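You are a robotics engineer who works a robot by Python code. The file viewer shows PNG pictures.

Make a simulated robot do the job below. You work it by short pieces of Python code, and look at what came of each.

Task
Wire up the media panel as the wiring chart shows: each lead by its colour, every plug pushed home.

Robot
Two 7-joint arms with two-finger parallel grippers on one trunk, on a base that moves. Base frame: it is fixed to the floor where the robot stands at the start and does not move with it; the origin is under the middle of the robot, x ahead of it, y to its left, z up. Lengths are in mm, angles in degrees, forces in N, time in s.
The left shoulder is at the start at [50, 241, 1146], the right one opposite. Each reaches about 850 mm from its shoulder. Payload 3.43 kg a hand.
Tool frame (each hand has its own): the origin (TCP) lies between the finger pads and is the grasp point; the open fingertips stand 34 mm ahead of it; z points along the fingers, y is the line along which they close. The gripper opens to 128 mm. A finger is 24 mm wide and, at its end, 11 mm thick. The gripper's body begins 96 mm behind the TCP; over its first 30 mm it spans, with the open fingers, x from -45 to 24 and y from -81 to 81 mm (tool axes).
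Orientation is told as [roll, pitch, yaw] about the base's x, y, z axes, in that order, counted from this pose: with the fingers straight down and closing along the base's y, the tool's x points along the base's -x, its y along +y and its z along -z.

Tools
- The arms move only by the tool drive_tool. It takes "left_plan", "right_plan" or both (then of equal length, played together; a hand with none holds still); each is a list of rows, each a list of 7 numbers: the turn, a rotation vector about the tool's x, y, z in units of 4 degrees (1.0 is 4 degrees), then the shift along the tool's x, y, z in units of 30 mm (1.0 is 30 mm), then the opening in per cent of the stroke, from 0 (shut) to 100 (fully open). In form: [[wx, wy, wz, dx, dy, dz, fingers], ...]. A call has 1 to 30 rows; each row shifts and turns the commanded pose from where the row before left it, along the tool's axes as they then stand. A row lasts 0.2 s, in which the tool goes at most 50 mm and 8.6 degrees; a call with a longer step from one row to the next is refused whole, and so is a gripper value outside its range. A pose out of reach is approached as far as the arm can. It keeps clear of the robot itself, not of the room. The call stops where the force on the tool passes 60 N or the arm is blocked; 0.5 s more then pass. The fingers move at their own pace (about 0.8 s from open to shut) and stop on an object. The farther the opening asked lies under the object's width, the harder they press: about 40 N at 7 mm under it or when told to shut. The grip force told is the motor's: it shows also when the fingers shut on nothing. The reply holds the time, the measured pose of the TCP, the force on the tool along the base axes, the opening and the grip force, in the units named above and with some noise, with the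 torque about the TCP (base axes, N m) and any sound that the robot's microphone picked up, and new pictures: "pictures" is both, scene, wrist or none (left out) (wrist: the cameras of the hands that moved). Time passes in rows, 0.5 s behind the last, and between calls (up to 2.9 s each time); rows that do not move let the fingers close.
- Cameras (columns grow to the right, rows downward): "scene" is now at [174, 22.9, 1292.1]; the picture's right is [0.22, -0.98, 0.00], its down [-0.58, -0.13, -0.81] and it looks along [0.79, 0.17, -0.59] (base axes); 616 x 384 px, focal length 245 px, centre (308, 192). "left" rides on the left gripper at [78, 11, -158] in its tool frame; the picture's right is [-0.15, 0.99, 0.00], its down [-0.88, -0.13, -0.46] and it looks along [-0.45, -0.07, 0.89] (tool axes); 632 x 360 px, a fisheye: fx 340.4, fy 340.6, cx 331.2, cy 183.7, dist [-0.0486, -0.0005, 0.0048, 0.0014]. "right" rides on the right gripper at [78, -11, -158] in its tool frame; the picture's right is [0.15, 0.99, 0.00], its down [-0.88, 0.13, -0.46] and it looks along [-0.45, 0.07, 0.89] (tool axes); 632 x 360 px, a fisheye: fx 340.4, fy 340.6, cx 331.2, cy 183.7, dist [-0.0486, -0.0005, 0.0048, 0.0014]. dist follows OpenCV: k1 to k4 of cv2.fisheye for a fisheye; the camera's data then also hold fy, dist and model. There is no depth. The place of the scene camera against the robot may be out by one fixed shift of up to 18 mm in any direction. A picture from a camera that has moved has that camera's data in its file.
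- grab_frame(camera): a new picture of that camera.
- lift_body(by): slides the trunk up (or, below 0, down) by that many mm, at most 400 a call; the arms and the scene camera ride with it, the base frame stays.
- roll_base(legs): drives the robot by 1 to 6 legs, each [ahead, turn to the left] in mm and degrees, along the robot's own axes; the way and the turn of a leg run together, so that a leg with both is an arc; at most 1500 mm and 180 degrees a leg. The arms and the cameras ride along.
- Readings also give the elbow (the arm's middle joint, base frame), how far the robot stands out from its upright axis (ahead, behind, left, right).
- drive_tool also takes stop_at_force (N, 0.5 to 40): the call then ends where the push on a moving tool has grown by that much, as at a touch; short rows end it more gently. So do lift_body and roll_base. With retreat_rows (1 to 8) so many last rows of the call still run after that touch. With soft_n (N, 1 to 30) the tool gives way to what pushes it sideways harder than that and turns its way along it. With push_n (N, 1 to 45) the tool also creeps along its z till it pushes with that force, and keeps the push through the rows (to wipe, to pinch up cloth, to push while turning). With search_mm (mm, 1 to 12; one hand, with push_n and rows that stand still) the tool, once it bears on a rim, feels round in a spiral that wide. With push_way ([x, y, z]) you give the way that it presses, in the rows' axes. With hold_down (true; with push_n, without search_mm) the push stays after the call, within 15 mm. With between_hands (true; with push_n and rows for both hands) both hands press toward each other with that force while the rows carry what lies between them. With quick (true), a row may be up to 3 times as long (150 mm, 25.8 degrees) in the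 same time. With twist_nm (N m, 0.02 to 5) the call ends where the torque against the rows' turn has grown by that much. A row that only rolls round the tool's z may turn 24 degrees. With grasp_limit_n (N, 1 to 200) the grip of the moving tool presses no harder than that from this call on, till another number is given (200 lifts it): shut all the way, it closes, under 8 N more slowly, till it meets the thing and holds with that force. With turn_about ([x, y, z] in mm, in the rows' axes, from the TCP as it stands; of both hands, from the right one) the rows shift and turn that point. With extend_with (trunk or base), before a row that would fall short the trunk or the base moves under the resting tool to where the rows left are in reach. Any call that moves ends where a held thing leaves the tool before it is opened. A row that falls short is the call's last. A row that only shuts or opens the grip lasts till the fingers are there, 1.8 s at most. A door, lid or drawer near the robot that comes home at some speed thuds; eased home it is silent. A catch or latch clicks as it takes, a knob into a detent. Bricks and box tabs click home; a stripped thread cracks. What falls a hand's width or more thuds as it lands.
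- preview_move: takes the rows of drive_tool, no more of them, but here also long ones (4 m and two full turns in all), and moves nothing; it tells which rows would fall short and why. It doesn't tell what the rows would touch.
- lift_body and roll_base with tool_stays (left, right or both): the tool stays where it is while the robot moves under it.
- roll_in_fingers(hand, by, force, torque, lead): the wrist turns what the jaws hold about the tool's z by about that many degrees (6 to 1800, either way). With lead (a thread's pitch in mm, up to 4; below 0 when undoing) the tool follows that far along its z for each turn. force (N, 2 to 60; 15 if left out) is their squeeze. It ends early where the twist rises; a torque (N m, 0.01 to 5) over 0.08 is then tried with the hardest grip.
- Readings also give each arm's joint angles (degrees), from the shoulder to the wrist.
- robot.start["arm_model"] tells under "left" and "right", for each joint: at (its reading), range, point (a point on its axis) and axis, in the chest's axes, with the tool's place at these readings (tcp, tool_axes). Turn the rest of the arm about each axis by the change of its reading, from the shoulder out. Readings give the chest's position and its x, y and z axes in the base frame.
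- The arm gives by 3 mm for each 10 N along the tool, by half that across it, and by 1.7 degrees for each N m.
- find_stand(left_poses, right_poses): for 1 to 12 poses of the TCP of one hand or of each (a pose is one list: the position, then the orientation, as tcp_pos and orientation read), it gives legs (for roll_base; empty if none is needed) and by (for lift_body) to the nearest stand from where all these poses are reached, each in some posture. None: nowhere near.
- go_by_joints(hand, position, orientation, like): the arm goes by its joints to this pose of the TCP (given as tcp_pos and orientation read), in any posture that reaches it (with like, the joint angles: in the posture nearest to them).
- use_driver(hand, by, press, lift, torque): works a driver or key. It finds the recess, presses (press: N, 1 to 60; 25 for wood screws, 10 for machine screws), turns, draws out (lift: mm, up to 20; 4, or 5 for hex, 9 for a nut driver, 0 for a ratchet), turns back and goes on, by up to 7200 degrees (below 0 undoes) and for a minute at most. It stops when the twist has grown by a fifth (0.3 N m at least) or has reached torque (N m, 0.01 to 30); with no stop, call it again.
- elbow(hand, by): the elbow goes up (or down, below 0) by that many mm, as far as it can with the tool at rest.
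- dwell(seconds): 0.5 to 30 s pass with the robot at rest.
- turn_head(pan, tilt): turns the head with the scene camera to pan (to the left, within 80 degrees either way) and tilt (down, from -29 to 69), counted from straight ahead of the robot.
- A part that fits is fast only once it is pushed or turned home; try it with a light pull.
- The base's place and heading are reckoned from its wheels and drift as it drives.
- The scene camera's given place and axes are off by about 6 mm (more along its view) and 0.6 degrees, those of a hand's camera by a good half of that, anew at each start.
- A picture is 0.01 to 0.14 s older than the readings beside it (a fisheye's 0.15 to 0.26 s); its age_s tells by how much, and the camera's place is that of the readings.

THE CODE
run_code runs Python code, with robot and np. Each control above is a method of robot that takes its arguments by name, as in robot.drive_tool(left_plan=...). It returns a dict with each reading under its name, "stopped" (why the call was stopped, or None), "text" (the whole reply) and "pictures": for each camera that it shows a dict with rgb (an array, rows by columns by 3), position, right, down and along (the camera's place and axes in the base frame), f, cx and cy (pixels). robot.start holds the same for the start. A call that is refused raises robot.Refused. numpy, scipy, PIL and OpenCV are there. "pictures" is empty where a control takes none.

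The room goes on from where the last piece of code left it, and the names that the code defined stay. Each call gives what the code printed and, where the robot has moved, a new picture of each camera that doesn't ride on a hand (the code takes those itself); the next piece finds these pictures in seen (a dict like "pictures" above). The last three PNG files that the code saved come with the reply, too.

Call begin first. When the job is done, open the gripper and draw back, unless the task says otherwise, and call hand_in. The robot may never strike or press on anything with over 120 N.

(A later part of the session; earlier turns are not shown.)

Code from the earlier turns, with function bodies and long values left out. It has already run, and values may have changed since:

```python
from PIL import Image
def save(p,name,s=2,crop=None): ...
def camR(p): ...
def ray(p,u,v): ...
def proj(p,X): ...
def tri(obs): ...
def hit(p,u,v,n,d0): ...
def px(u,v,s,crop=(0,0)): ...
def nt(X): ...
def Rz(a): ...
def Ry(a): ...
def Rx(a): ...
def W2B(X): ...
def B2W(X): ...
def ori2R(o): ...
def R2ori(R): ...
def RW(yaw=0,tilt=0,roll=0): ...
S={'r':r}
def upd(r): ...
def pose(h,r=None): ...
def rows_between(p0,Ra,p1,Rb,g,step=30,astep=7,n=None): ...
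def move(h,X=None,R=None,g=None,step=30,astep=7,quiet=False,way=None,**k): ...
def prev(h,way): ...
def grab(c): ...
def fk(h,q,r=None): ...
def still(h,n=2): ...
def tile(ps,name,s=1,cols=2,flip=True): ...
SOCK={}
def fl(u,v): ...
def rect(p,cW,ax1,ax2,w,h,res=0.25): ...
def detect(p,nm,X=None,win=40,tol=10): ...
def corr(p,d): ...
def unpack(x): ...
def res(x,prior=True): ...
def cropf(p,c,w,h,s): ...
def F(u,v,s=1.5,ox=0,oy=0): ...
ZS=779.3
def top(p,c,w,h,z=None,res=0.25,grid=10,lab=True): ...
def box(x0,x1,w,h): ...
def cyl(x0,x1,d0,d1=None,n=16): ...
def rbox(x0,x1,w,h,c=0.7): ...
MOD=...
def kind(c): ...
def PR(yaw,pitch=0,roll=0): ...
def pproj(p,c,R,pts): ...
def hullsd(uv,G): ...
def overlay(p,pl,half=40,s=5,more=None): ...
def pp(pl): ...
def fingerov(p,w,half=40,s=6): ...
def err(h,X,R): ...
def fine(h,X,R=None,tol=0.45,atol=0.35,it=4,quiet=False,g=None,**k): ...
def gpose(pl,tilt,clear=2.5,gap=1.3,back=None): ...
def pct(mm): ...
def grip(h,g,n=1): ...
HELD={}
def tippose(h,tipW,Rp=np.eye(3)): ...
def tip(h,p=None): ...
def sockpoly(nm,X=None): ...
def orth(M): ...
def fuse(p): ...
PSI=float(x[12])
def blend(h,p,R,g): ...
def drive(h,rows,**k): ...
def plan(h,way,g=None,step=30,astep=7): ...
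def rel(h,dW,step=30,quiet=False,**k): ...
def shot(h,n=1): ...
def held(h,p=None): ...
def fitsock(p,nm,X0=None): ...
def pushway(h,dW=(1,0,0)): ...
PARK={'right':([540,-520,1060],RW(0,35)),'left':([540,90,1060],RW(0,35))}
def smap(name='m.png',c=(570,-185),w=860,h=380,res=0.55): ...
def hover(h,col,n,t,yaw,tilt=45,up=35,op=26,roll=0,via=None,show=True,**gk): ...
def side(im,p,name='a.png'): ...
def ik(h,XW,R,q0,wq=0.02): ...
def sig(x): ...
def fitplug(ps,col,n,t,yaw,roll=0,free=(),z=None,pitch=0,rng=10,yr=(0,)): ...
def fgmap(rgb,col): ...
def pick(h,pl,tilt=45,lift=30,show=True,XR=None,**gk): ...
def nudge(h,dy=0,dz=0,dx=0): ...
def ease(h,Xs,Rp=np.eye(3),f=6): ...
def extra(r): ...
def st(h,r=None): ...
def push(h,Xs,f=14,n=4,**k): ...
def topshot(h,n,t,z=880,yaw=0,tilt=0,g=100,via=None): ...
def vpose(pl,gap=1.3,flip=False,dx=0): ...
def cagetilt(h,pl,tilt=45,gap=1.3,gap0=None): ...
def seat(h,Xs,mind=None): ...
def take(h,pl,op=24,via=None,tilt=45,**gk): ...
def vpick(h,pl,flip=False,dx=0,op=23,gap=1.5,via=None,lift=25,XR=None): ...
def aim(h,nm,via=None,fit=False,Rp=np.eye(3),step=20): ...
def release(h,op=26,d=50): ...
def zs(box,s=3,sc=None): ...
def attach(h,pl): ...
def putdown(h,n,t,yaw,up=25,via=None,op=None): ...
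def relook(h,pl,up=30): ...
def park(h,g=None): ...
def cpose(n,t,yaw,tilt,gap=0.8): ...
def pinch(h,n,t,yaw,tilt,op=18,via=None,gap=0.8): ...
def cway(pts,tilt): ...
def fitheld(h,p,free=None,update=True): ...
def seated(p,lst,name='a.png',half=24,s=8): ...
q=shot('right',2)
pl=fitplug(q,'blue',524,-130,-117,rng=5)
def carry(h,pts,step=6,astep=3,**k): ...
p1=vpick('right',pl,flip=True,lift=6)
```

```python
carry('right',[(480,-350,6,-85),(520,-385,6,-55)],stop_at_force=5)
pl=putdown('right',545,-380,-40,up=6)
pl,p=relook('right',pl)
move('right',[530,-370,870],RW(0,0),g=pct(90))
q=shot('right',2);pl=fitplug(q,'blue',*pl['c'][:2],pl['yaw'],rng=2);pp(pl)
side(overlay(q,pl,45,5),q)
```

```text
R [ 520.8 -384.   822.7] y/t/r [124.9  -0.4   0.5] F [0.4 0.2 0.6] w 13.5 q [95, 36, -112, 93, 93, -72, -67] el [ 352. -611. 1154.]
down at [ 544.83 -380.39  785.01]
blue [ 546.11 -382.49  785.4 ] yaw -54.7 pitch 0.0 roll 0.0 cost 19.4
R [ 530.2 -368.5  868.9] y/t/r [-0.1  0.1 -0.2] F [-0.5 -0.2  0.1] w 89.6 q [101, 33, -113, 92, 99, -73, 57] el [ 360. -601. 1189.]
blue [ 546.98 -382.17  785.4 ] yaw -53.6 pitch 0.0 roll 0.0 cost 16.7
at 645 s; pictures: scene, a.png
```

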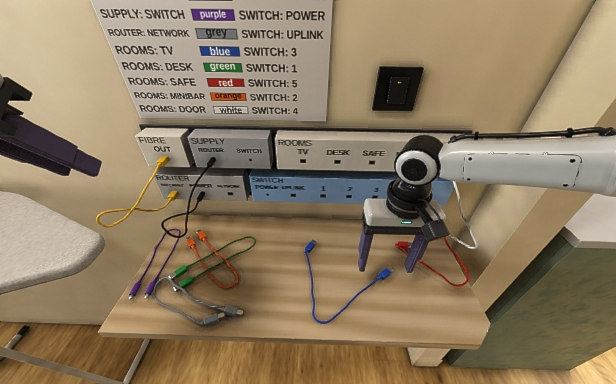

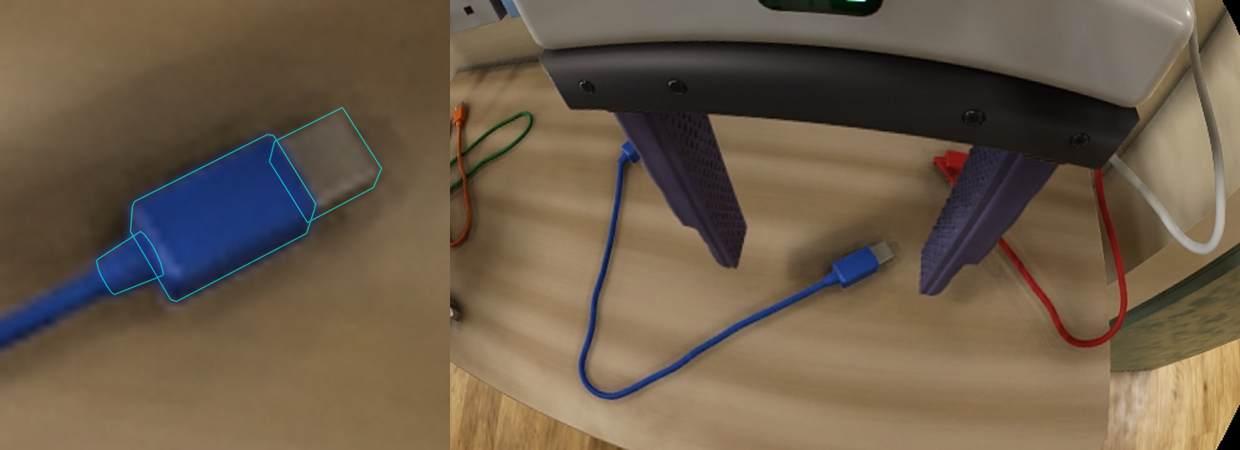

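```python
YH={'right':0.85,'left':0.4}
def take(h,pl,op=24,via=None,tilt=45,**gk):
    X,R=gpose(pl,tilt,**gk)
    r=move(h,way=(via or [])+[(X+[0,0,25],R)],g=pct(op),quiet=True)
    if r['stopped'] or np.linalg.norm(B2W(pose(h)[0])-X-[0,0,25])>5: st(h); print('!! hover not reached'); return None
    p=shot(h,1); pf=fitplug(p,pl['col'],*pl['c'][:2],pl['yaw'],rng=2,roll=pl.get('roll',0))
    d=Rz(-pl['yaw'])@(pf['c']-pl['c']); print('hover view: off',d,'yaw',round(pf['yaw']-pl['yaw'],1))
    if abs(d[1])>2.5 or abs(d[0])>5.5 or abs(pf['yaw']-pl['yaw'])>17:
        side(overlay(p,pl,50,5),p,'b.png'); print('!! differs'); return None
    pl=dict(pl); pl['c']=pl['c']+Rz(pl['yaw'])@(d*[.3,.6,0])
    p1=pick(h,pl,tilt,show=False,**gk)
    if p1 is None: return None
    HELD[h]['ct'][1]=YH[h]
    w=S['r'][h+'_gripper_width']
    if kind(pl['col'])=='net' and (w<12.7)!=(abs(pl.get('roll',0))>45): print('!! width says other roll',w)
    if pl['col']!='black': fitheld(h,p1)
    HELD[h]['ct'][1]=0.5*(HELD[h]['ct'][1]+YH[h])
    tile([overlay(p,pl,40,5),overlay(p1,held(h,p1),40,5)],'b.png',1,2,flip=False); return p1
pl2=dict(pl);pl2['yaw']=-49
p1=take('right',pl2)
if p1: Xs,p3=aim('right','3',via=[([520,-360,900],RW(-20,45))])
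```

```text
hover view: off [1.66 0.88 0.  ] yaw -5.3
at [-0.72 -0.36  0.61]
R [ 531.4 -365.4  815.4] y/t/r [-49.1  45.1   0.1] F [0.  0.  0.6] w 13.6 q [93, 10, -126, 97, 60, -91, 146] el [ 399. -488. 1153.]
width 13.5 ct [ 4.55  0.   36.67]
held fit d [0.   0.81 0.72 0.  ] ct [ 4.04  1.66 36.17]
R [ 607.9 -370.2  931.4] y/t/r [ 0.  45.   0.2] F [ 0.7 -0.3  0.3] w 13.5 q [110, 37, -124, 113, 46, -59, 97] el [ 336. -619. 1227.]
socket off [ 0.   -0.26  0.58] q 41
at 657 s; pictures: scene, b.png, a.png
```

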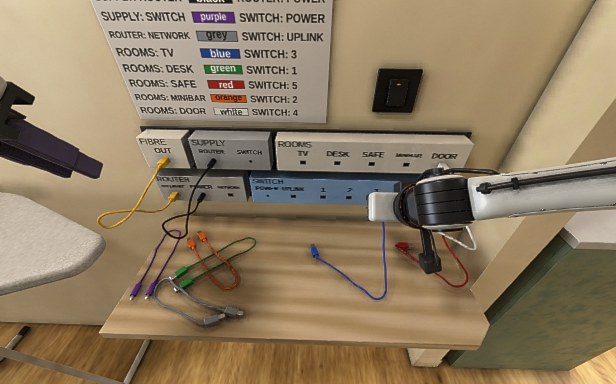

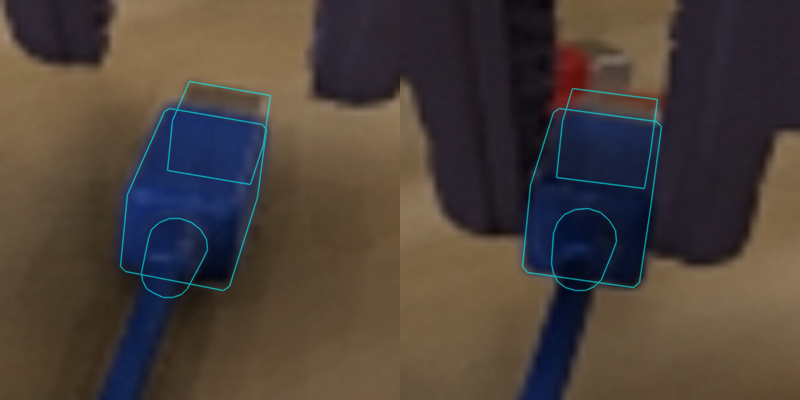

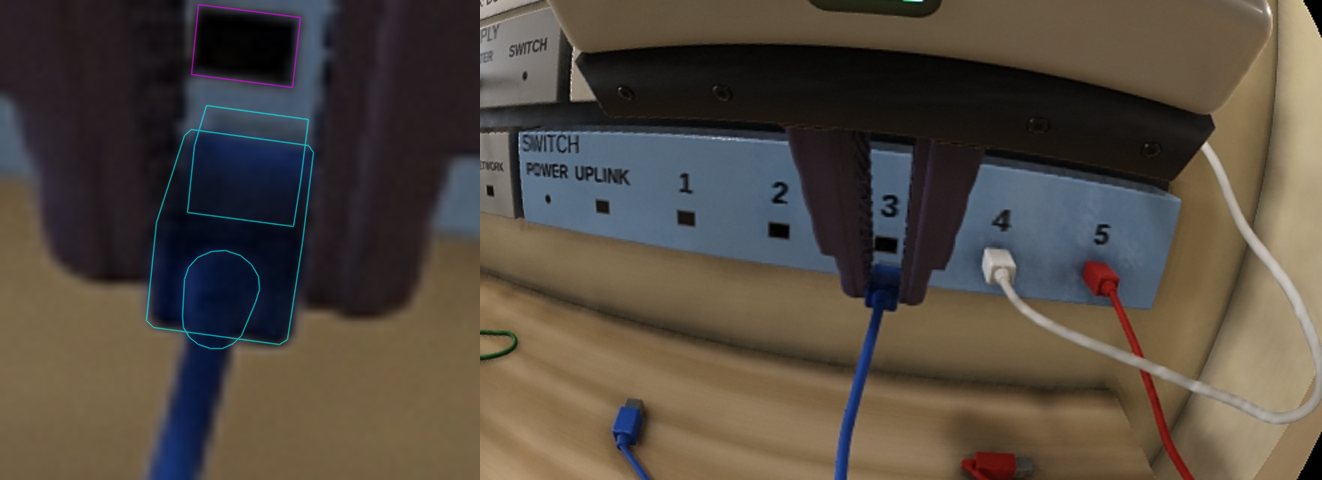

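```python
nudge('right',-0.2,-0.2)
ok=seat('right',Xs);print(ok)
if ok:
    release('right')
    move('right',way=[([540,-400,1060],None),PARK['right']])
    smap()
```

```text
before [-3.85 -0.54 -0.47]
  >> stopped in row 17 (right hand): the force on the tool changed by as mu
R [ 647.8 -365.1  932.7] y/t/r [ 0.1 44.8  0.2] F [ 0.1  1.5 -0.1] w 13.5 q [108, 34, -124, 104, 49, -54, 92] el [ 346. -604. 1226.]
depth [ 8.12  1.02 -0.48]
  >> heard: snap
push 16 depth [14.02  0.81 -0.7 ] F [-9.86  0.27  1.9 ] w 13.5
push 16 depth [14.09  0.91 -0.75] F [-15.57  -0.64   2.  ] w 13.5
True
R [ 518.8 -541.1 1099.3] y/t/r [ 0.5 35.3  0.2] F [-0.3  1.  -0.4] w 25.7 q [139, 74, -117, 120, 86, -77, 47] el [ 168. -745. 1224.]
at 671 s; pictures: scene, m.png
```

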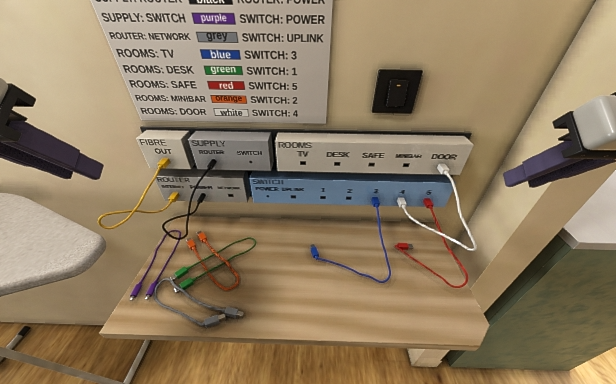

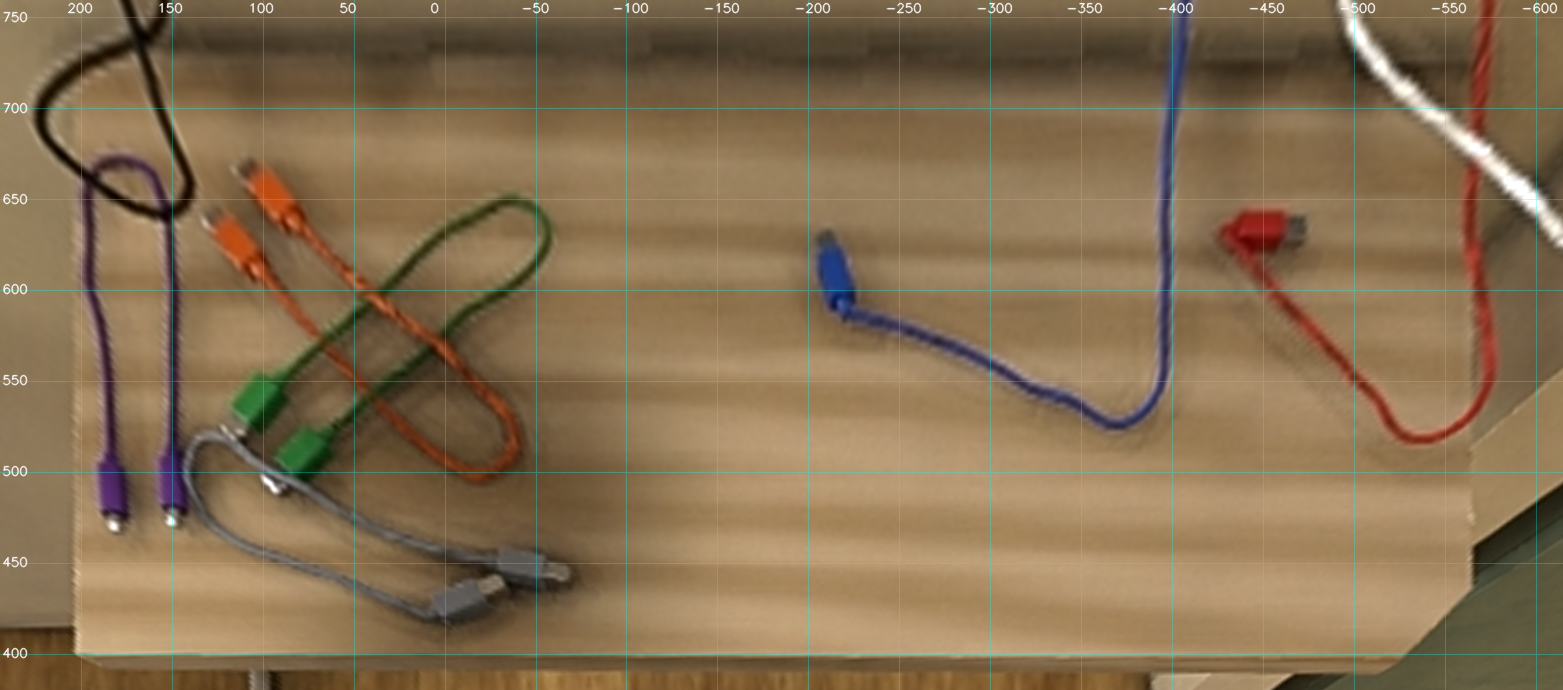

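```python
def gpose(pl,tilt,clear=3.2,gap=1.3,back=None):
    m=MOD[kind(pl['col'])]; s,c=np.sin(np.radians(tilt)),np.cos(np.radians(tilt))
    xf=m['hl']-clear-(34*s+12*c) if back is None else -back-34*s
    X=np.array([pl['c'][0],pl['c'][1],0])+Rz(pl['yaw'])@np.array([xf,0,0]); X[2]=ZS+gap+34*c+13.13*abs(s)
    return X,RW(pl['yaw'],tilt)
X,R=cpose(638,-54,22,30)
move('left',way=[([450,-100,1080],RW(0,30)),([500,-110,920],RW(20,30)),(X+[-25,-10,35],R)],g=pct(60))
q=shot('left',2)
side(top(q,(625,-35),110,90,z=ZS+2,res=.2),q)
```

```text
L [606.6 -68.2 851.7] y/t/r [22.2 30.   0.3] F [-0.1  0.3  0.3] w 59.7 q [87, 24, -102, 90, 56, -77, 95] el [ 361.  142. 1129.]
at 676 s; pictures: scene, a.png
```

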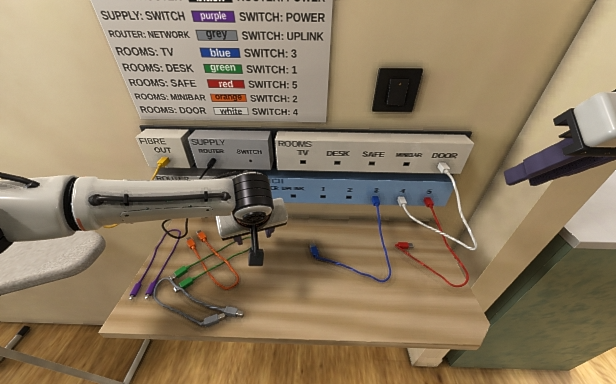

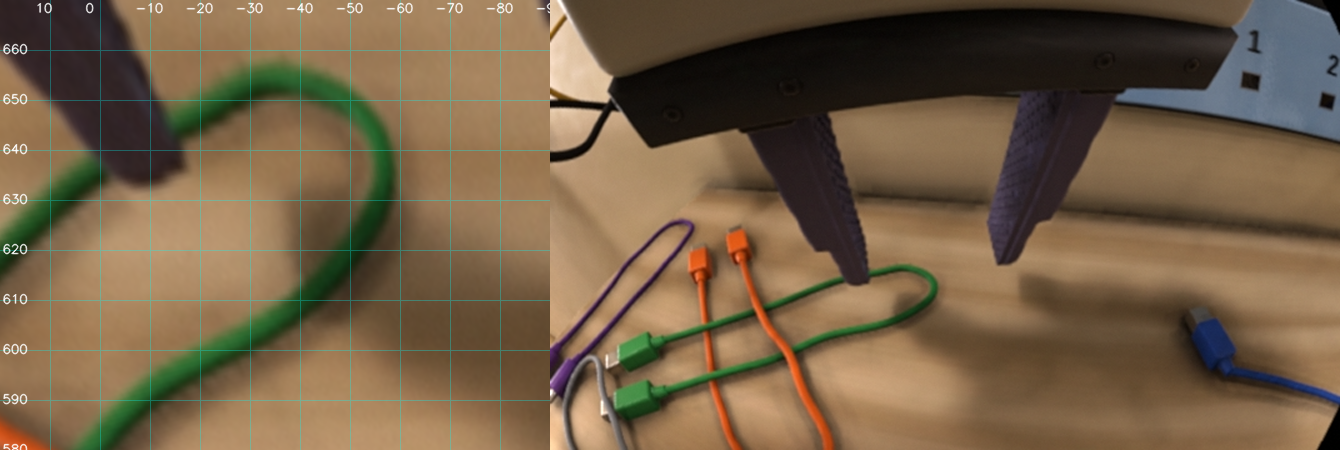

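```python
w=pinch('left',643,-54,28,30)
ims=[]
if 1.5<w<6:
    for pts in ([(635,-60,50,28),(610,-70,120,28)],[(595,-75,175,28)],[(590,-80,220,28)],[(585,-85,265,28)]):
        move('left',way=cway(pts,30),step=5,stop_at_force=6); ims.append(zs((130,170,290,330),2.6))
    tile(ims,'a.png',1,4,flip=False)
```

```text
L [634.3 -57.9 815.6] y/t/r [27.6 30.   0.2] F [-0.1  0.4 -0.2] w 2.1 q [82, 20, -102, 79, 54, -75, 95] el [ 362.  124. 1106.]
L [601.2 -75.  935.3] y/t/r [28.2 30.   0.3] F [-0.3 -0.2 -0.4] w 1.8 q [94, 22, -97, 91, 64, -88, 97] el [ 361.  136. 1166.]
L [585.9 -81.  989.5] y/t/r [28.2 30.   0.3] F [ 0.2  0.3 -0.3] w 1.7 q [100, 23, -94, 94, 70, -93, 97] el [ 359.  136. 1198.]
L [ 582.4  -84.3 1037.8] y/t/r [28.2 30.   0.2] F [-0.4 -0.2  0. ] w 1.7 q [104, 22, -90, 92, 73, -98, 94] el [ 355.  130. 1212.]
L [ 577.1  -90.1 1081.6] y/t/r [27.7 29.9 -0.2] F [ 0.1  0.7 -0.4] w 1.7 q [108, 21, -88, 90, 77, -100, 92] el [ 353.  125. 1239.]
at 695 s; pictures: scene, a.png
```

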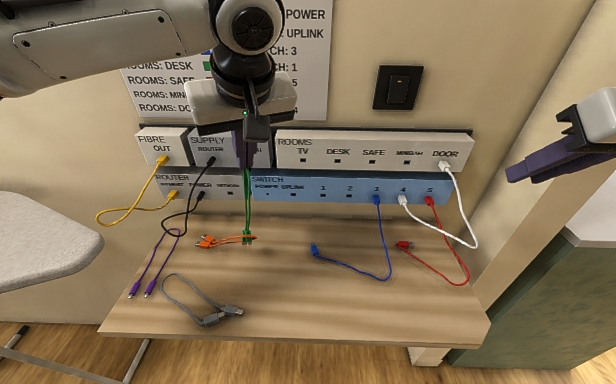

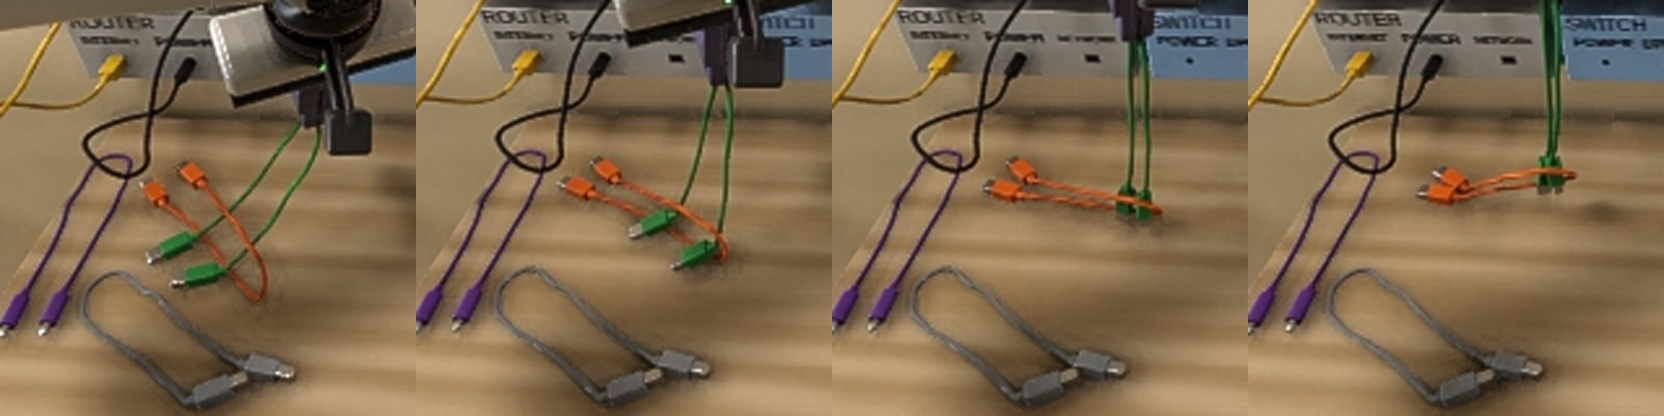

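```python
move('left',way=cway([(560,-110,245,28),(530,-160,225,20),(515,-185,218,10)],30),step=5,stop_at_force=6)
move('right',way=[([480,-420,1000],RW(40,35)),([490,-330,850],RW(80,45))],g=pct(60))
q=shot('right',2)
side(zs((200,190,360,320),3.5),q)
```

```text
L [ 507.2 -185.7 1033.5] y/t/r [10.1 30.2  0. ] F [-0.4  0.1 -0.7] w 1.6 q [104, 14, -88, 104, 74, -96, 97] el [ 368.   90. 1220.]
R [ 488.7 -332.1  848.4] y/t/r [79.9 45.1  0.1] F [-0.3 -0.7 -0.2] w 59.7 q [89, 58, -113, 106, 121, -32, -55] el [ 273. -700. 1132.]
at 705 s; pictures: scene, a.png
```

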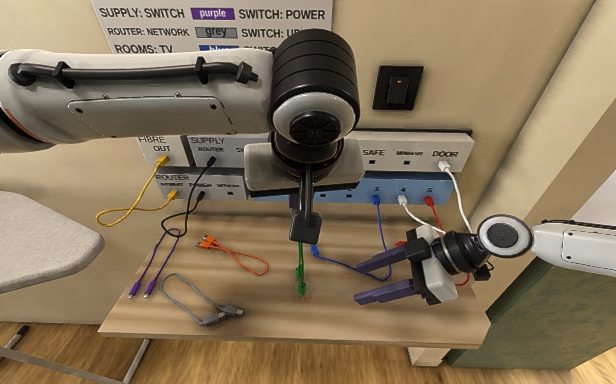

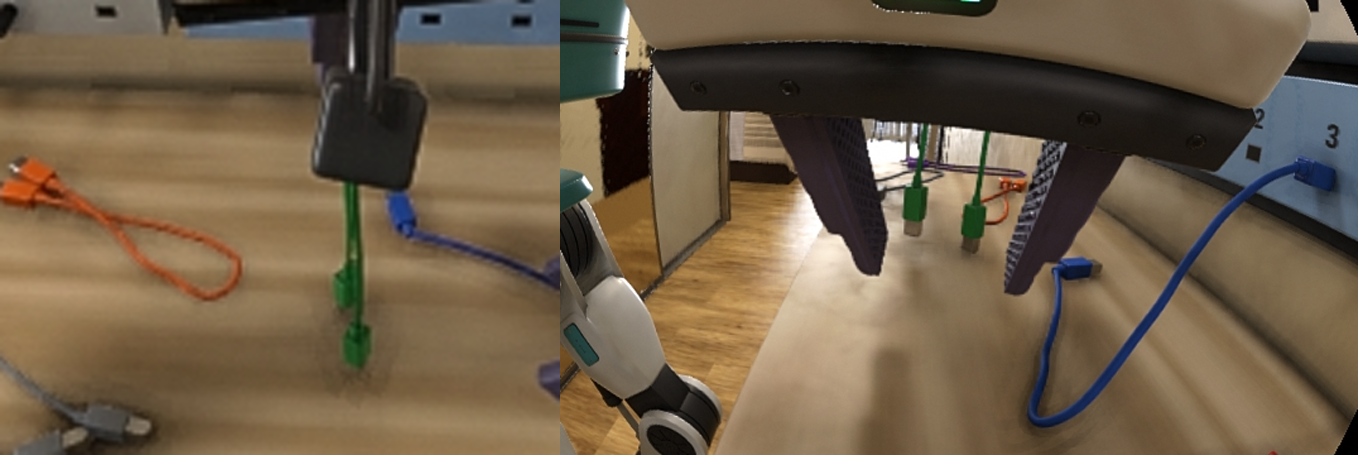

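```python
sc=grab('scene');s_=455/360
Xa,e=tri([(sc,200+357/3.5,190+343/3.5),(q,*F(915,203,s_,560))]);print(B2W(Xa),e)
Xb,e=tri([(sc,200+345/3.5,190+290/3.5),(q,*F(974,221,s_,560))]);print(B2W(Xb),e)
move('right',way=[([470,-420,950],RW(60,40)),([470,-520,1080],RW(20,35)),([480,-600,1130],RW(0,35))],g=pct(30),quiet=True)
dn=468-(B2W(Xa)[0]+B2W(Xb)[0])/2;n_=515+dn;print(n_)
move('left',way=cway([(n_,-200,240,5),(n_,-385,240,3)],30),step=8);robot.dwell(seconds=2)
move('left',way=cway([(n_,-385,212,3),(n_,-350,195,3),(n_,-285,160,3),(n_,-222,100,3),(n_,-182,38,3),(n_,-170,4,3)],30),step=6,stop_at_force=5)
Image.fromarray(zs((260,230,460,350),4)).save('a.png')
```

```text
[ 481.4  -189.91  820.1 ] [0.1 0.1]
[ 528.65 -179.76  805.32] [1.52 1.52]
477.97779320771866
  >> left hand out of reach, approached as far as the arm can: row 28 (row 28: the arm would meet the robot's body; short by 3.0 mm and 0.0 degrees)
L [ 469.1 -367.3 1055.5] y/t/r [ 3.2 30.5 -0.3] F [-0.2 -0.9 -0.1] w 1.6 q [107, -17, -85, 78, 76, -97, 95] el [ 354.  -73. 1234.]
  >> left hand out of reach, approached as far as the arm can: row 1 (row 1: the arm would meet the robot's body; short by 6.0 mm and 0.0 degrees)
L [ 467.9 -269.5  915.9] y/t/r [ 3.4 30.  -0.3] F [-0.3 -0.1 -0.1] w 1.6 q [94, 1, -99, 103, 63, -88, 106] el [ 383.   19. 1171.]
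at 725 s; pictures: scene, a.png
```

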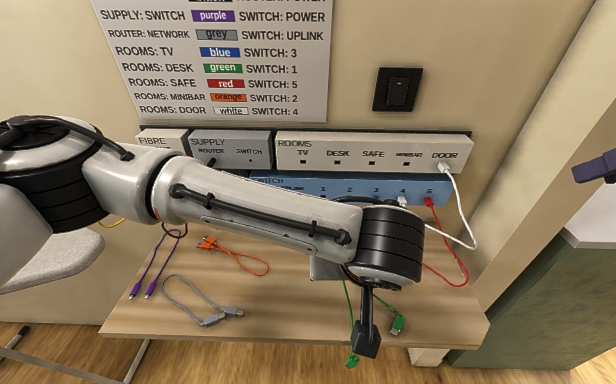

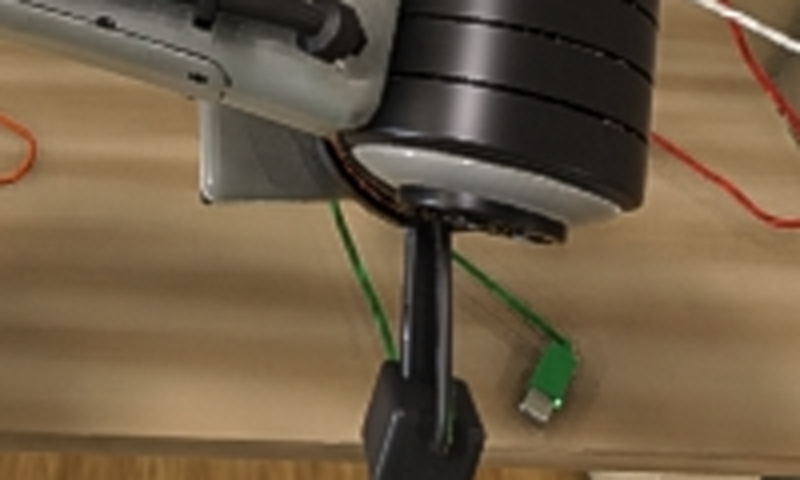

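```python
move('left',way=cway([(480,-280,170,3),(490,-290,225,3),(515,-290,255,3)],25),step=6,stop_at_force=6)
robot.dwell(seconds=3)
q=shot('left',2);sc=grab('scene')
side(zs((260,210,460,360),3,sc),q)
```

```text
L [ 509.7 -289.8 1072.1] y/t/r [ 3.2 24.8  0.2] F [ 0.9 -0.  -0.5] w 1.4 q [107, -4, -84, 81, 81, -96, 85] el [ 368.   -1. 1242.]
at 738 s; pictures: scene, a.png
```

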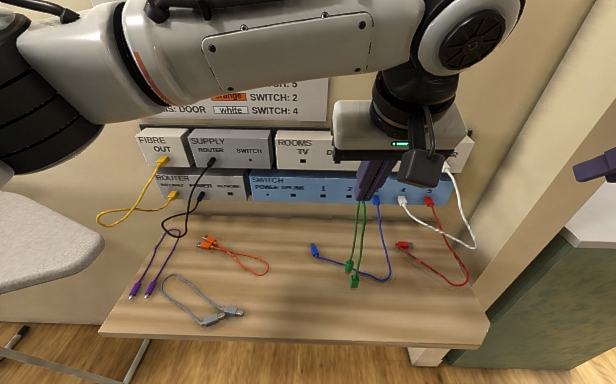

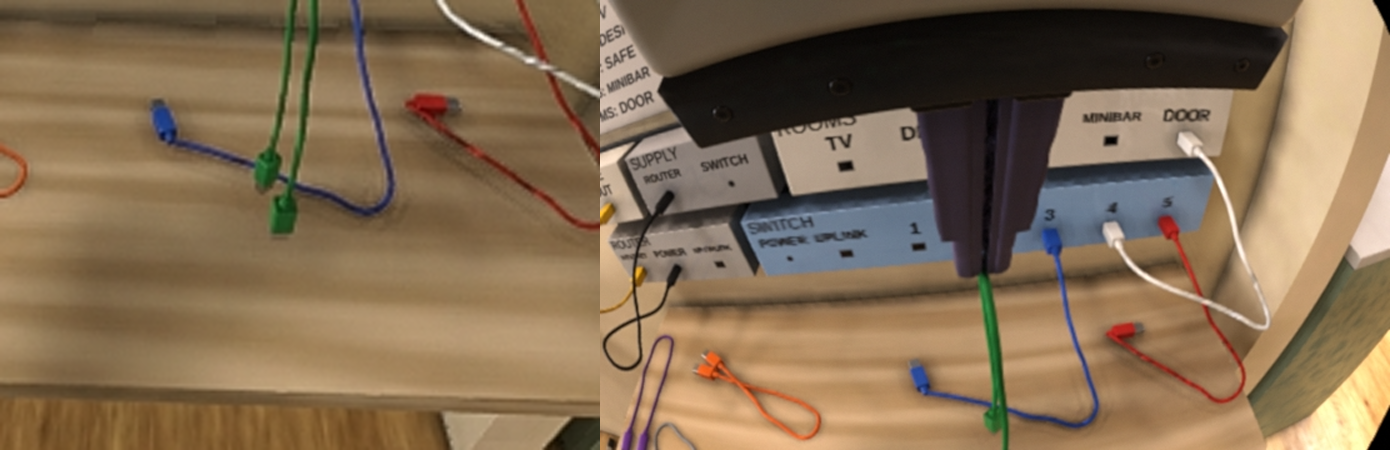

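```python
n_=492
pts=[(n_,-340,238,3),(n_,-335,216,3),(n_,-300,197,3),(n_,-235,160,3),(n_,-172,100,3),(n_,-132,38,3),(n_,-120,4,3)]
way=cway(pts,20)
r=prev('left',way)
if 'every row' in r['text']:
    move('left',way=way[:1],step=6,quiet=True);robot.dwell(seconds=2)
    move('left',way=way[1:],step=6,stop_at_force=5)
Image.fromarray(zs((240,230,440,350),4)).save('a.png')
```

```text
every row is in reach
L [ 485.6 -119.2  820. ] y/t/r [ 2.9 19.8  0.2] F [-0.3 -0.5 -0.3] w 1.4 q [84, 28, -104, 110, 59, -76, 90] el [ 349.  164. 1115.]
at 757 s; pictures: scene, a.png
```

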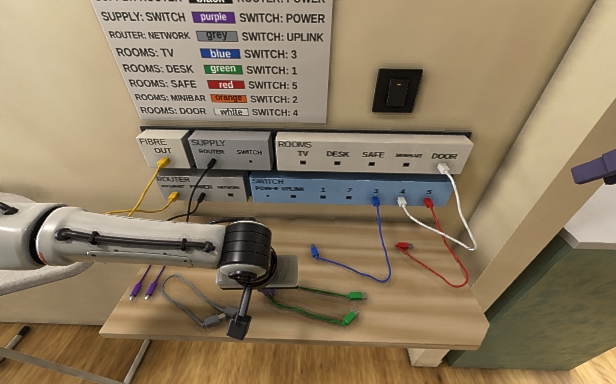

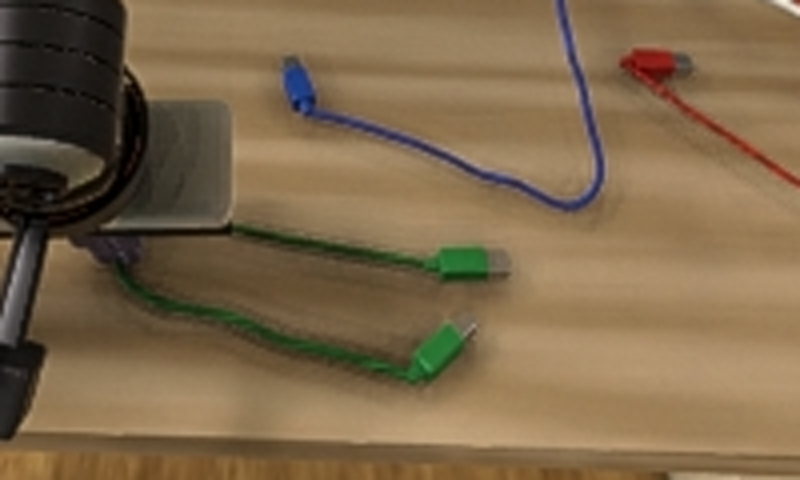

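```python
grip('left',pct(14))
rel('left',[0,0,45],step=8,quiet=True,stop_at_force=5)
move('left',[470,-285,870],RW(-70,0),g=pct(110))
q=shot('left',2)
ims=[];PL={}
for k,(n,t,y) in {'a':(495,-310,-92),'b':(445,-290,-45)}.items():
    for ro in (0,90):
        pl=fitplug(q,'green',n,t,y,roll=ro,rng=12,yr=(-12,0,12));pp(pl);ims.append(overlay(q,pl,35,5));PL[k,ro]=pl
tile(ims,'a.png',1,4,flip=False)
```

```text
L [ 470.7 -285.8  871. ] y/t/r [-70.1   0.2  -0.1] F [-0.2 -0.2  0.1] w 110.1 q [89, -3, -97, 75, 91, -83, 6] el [ 381.   -3. 1142.]
green [ 491.63 -307.46  785.4 ] yaw -88.8 pitch 0.0 roll 0.0 cost 21.2
green [ 491.36 -306.69  786.4 ] yaw -89.6 pitch 0.0 roll 90.0 cost 30.2
green [ 442.52 -289.52  785.4 ] yaw -51.2 pitch 0.0 roll 0.0 cost 103.5
green [ 442.55 -289.02  786.4 ] yaw -50.2 pitch 0.0 roll 90.0 cost 69.4
at 763 s; pictures: scene, a.png
```

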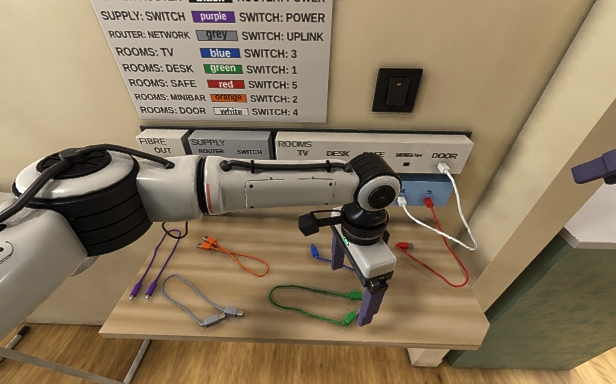

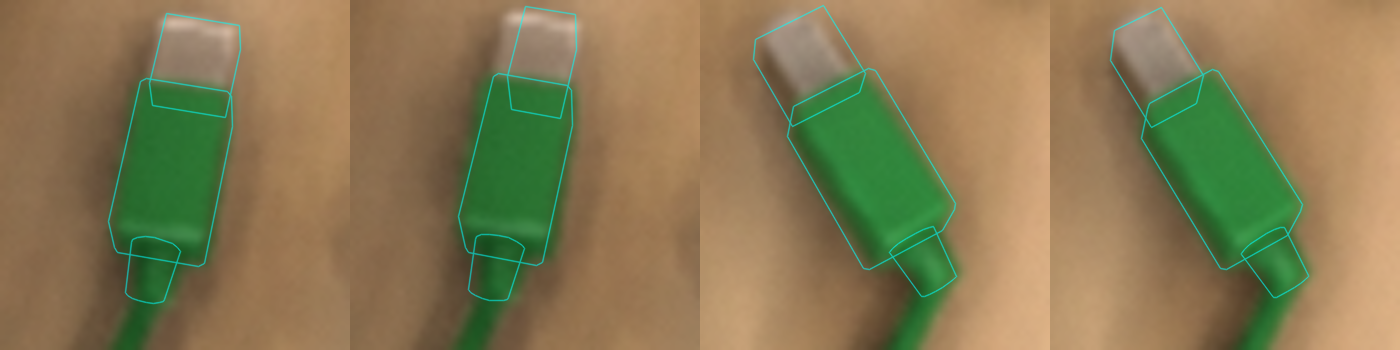

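```python
p1=take('left',PL['a',0],via=[([485,-280,880],RW(-85,25))])
if p1: Xs,p3=aim('left','1',via=[([500,-270,900],RW(-65,45)),([540,-240,930],RW(-15,45))],step=15)
```

```text
hover view: off [ 0.04 -0.05  0.  ] yaw -1.3
at [ 0.57 -1.28  0.96]
L [ 492.7 -286.7  815.2] y/t/r [-88.6  45.1  -0.1] F [-0.4  1.1  0. ] w 13.9 q [65, 22, -85, 86, 94, -45, -39] el [ 337.  137. 1022.]
width 13.9 ct [ 5.37  0.   36.36]
held fit d [ 0.   -0.25 -0.43  0.  ] ct [ 5.68  0.15 36.66]
L [ 610.2 -232.   935.3] y/t/r [ 0.2 45.   0.2] F [-1.  -0.  -1.3] w 13.9 q [73, 7, -79, 91, 29, -89, 76] el [ 367.   59. 1061.]
socket off [ 0.   -1.45 -0.05] q 35
at 776 s; pictures: scene, b.png, a.png
```

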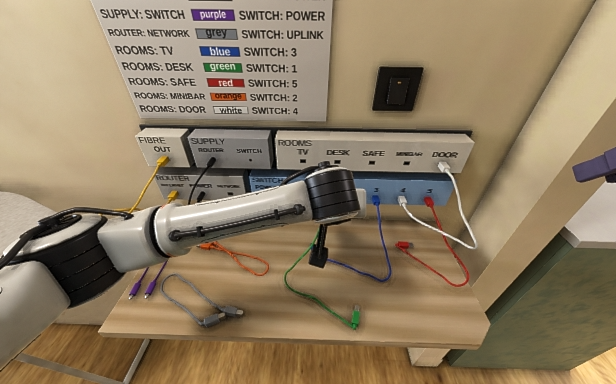

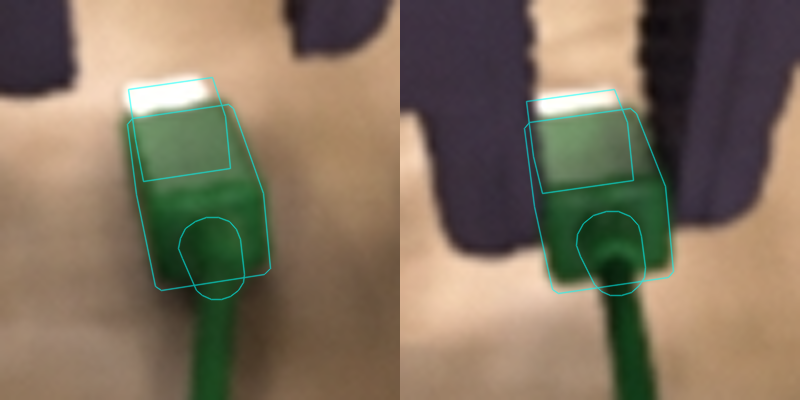

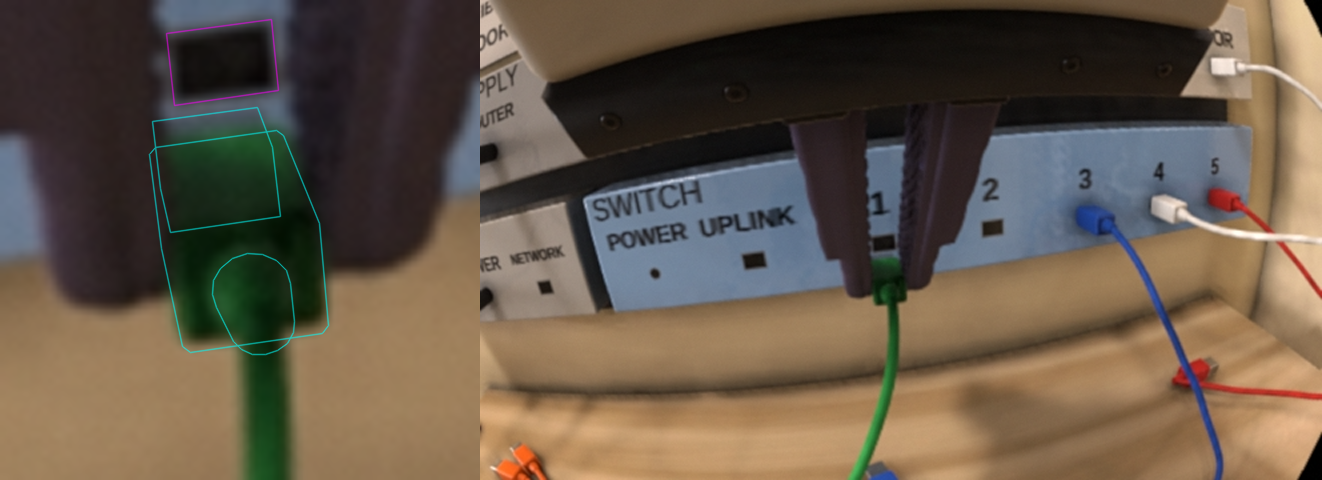

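```python
nudge('left',0.1,0.9)
ok=seat('left',Xs);print(ok)
if ok:
    release('left')
    move('left',way=[([520,-240,1000],RW(0,30)),([460,-290,880],RW(-10,0))],g=pct(100))
    q=shot('left',2)
    pl=fitplug(q,'green',445,-300,-5,roll=90,rng=12,yr=(-15,0,15));pp(pl)
    side(overlay(q,pl,40,5),q)
```

```text
before [-3.09  0.33  0.87]
  >> stopped in row 13 (left hand): the force on the tool changed by as muc
L [ 646.4 -235.2  932.5] y/t/r [ 0.3 45.1  0.2] F [-1.5  2.4  1.6] w 13.9 q [75, 5, -79, 82, 30, -83, 73] el [ 372.   42. 1067.]
depth [ 5.82  2.26 -0.31]
  >> heard: snap
push 16 depth [10.91  1.78 -0.56] F [-10.02   3.76   2.4 ] w 13.9
push 16 depth [11.73  1.42  0.39] F [-15.16   4.88   3.7 ] w 13.9
True
L [ 461.6 -289.1  881.1] y/t/r [-9.8  0.1  0. ] F [ 0.1 -0.1 -0.1] w 99.8 q [76, -4, -78, 77, 73, -100, 66] el [ 370.   -6. 1073.]
green [ 440.54 -301.1   786.4 ] yaw -16.3 pitch 0.0 roll 90.0 cost 60.9
at 791 s; pictures: scene, a.png
```

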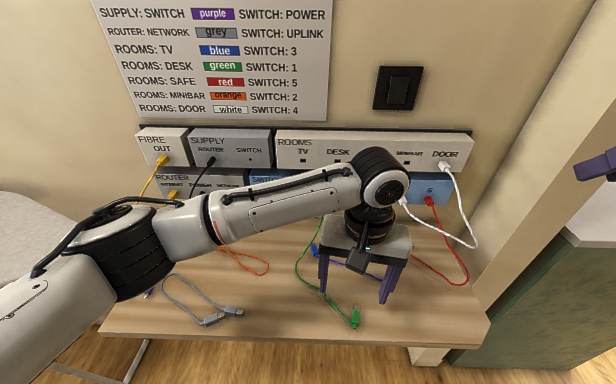

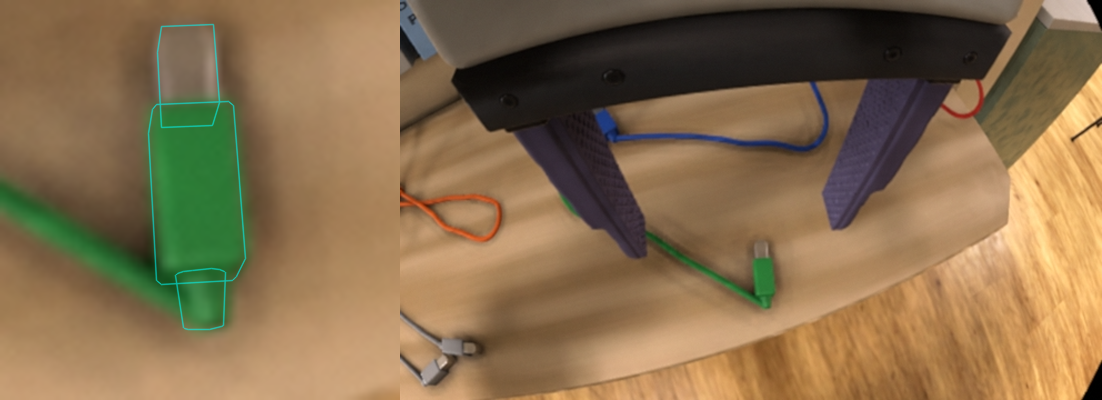

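```python
X,R=gpose(pl,45)
r=prev('left',[(X+[0,0,25],R),(X,R),([480,-270,950],RW(-10,45)),([560,-245,1040],RW(0,45,-45)),([570,-235,1020],RW(0,45,-90)),([652,-235,1004],RW(0,45,-90))])
```

```text
every row is in reach
at 791 s; pictures: scene
```

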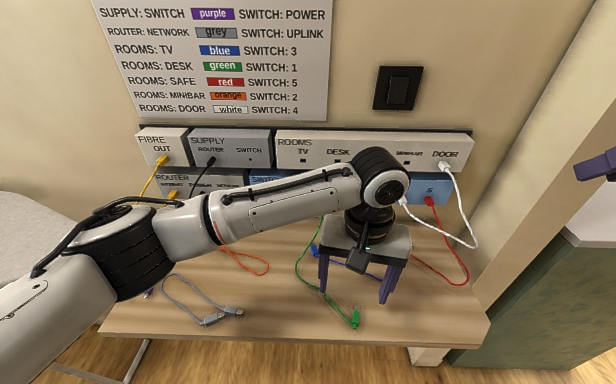

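```python
p1=take('left',pl,op=19.5)
if p1:
    Xh,Rh=tippose('left',SOCK['DESK']+[-105,0,15],Rx(45));X,R=tippose('left',SOCK['DESK']+[-85,0,10])
    Xs,p3=aim('left','DESK',via=[([480,-275,950],RW(-10,45)),(Xh,Rh),(X,R)],step=15)
```

```text
hover view: off [1.69 0.54 0.  ] yaw 1.3
at [-0.11  0.13  1.13]
L [ 419.1 -294.1  815.8] y/t/r [-16.2  45.3   0.4] F [-0.2  0.1  3.9] w 11.7 q [68, 3, -106, 113, 18, -90, 99] el [ 357.   33. 1022.]
width 11.7 ct [ 3.75  0.   36.78]
!! held fit rejected [0.   5.01 0.14 0.  ]
L [ 610.  -234.6 1000.3] y/t/r [-45.3  90.  -89.9] F [-0.1  0.3 -0.6] w 11.7 q [40, 28, -54, 103, 17, -17, 121] el [261. 160. 940.]
socket off [0.   0.44 1.93] q 2
at 808 s; pictures: scene, b.png, a.png
```

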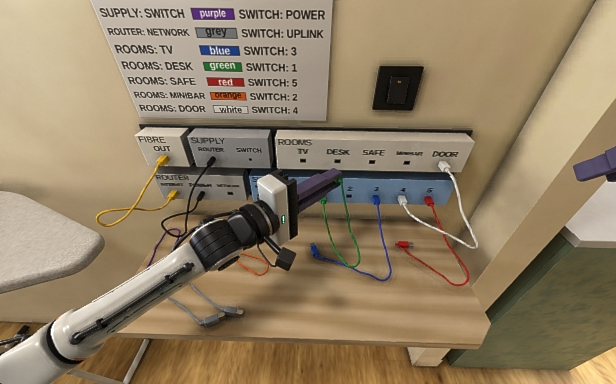

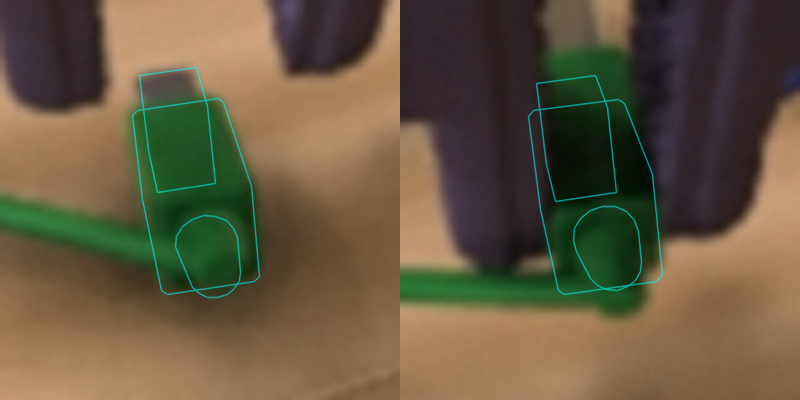

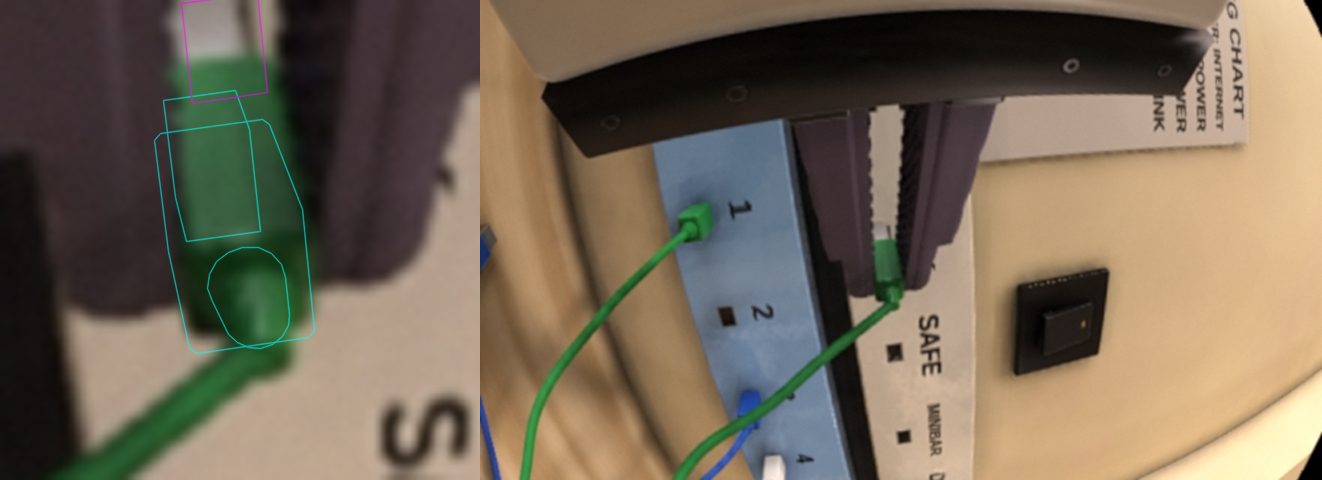

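```python
move('left',way=[(X,R),(Xh,Rh),([490,-300,960],RW(-30,45)),([480,-345,870],RW(-70,45))],step=15,astep=5)
pl0=dict(col='green',c=np.array([475,-385,ZS+7]),yaw=-75,roll=90);Xp,Rp_=gpose(pl0,45,gap=2.5)
move('left',Xp+[0,0,12],Rp_,step=8,quiet=True)
move('left',Xp,Rp_,step=1.5,stop_at_force=2.5)
grip('left',pct(16));HELD.pop('left')
qa=shot('left',2)
rel('left',[0,0,30],step=6,quiet=True)
move('left',[470,-365,875],RW(-70,10),g=pct(80))
q=shot('left',2);ims=[]
for ro in (0,90):
    pl=fitplug(q,'green',475,-385,-75,roll=ro,rng=8,yr=(-15,0,15));pp(pl);ims.append(overlay(q,pl,35,6));PL['b',ro]=pl
side(np.hstack(ims),q)
```

```text
L [ 480.3 -348.   870.6] y/t/r [-69.8  45.2  -0.1] F [-0.2 -0.6 -0.7] w 11.7 q [79, 16, -97, 99, 62, -38, 21] el [ 368.  100. 1084.]
L [ 468.2 -362.9  815.9] y/t/r [-75.  45.   0.] F [-0.1  0.8  1.3] w 11.7 q [74, 12, -101, 92, 64, -32, 12] el [ 363.   83. 1055.]
L [ 470.1 -365.2  874.4] y/t/r [-70.2  10.2  -0.1] F [-0.1  0.6 -0.2] w 80.2 q [90, -10, -98, 70, 91, -73, 8] el [ 374.  -41. 1145.]
green [ 473.94 -389.63  785.4 ] yaw -100.9 pitch 0.0 roll 0.0 cost 36.5
green [ 473.86 -388.77  786.4 ] yaw -98.9 pitch 0.0 roll 90.0 cost 6.1
at 824 s; pictures: scene, a.png
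```

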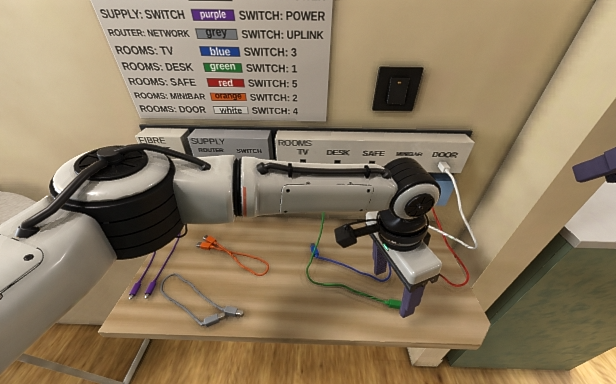

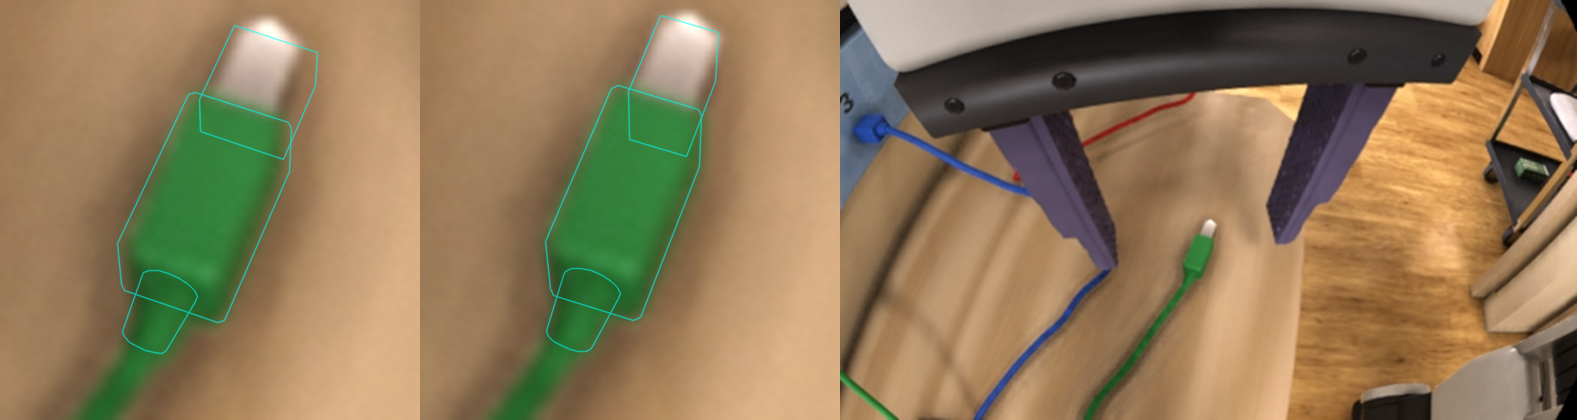

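```python
pl=dict(PL['b',90]);pl['yaw']=-94
p1=take('left',pl,op=22)
if p1:
    Xh,Rh=tippose('left',SOCK['DESK']+[-105,0,15],Rx(45));X,R=tippose('left',SOCK['DESK']+[-85,0,10])
    Xs,p3=aim('left','DESK',via=[([475,-330,900],RW(-70,45)),([490,-280,980],RW(-20,45)),(Xh,Rh),(X,R)],step=15)
```

```text
hover view: off [-0.78 -0.01  0.  ] yaw -7.8
at [-0.59 -0.31  0.63]
L [ 475.  -365.8  815.3] y/t/r [-94.   45.1  -0.1] F [-0.4 -0.4  0.8] w 11.9 q [68, 10, -90, 77, 97, -43, -40] el [ 360.   68. 1031.]
width 11.8 ct [ 3.65  0.   36.09]
held fit d [ 0.   -0.94  0.49  0.  ] ct [ 4.31 -0.09 36.76]
L [ 609.6 -234.4  999.6] y/t/r [ 71.6 -26.6 -89.8] F [-0.   0.2  0.5] w 11.8 q [40, 27, -53, 103, 17, -18, 120] el [261. 160. 938.]
socket off [ 0.   -0.62  0.77] q 29
at 841 s; pictures: scene, b.png, a.png
```

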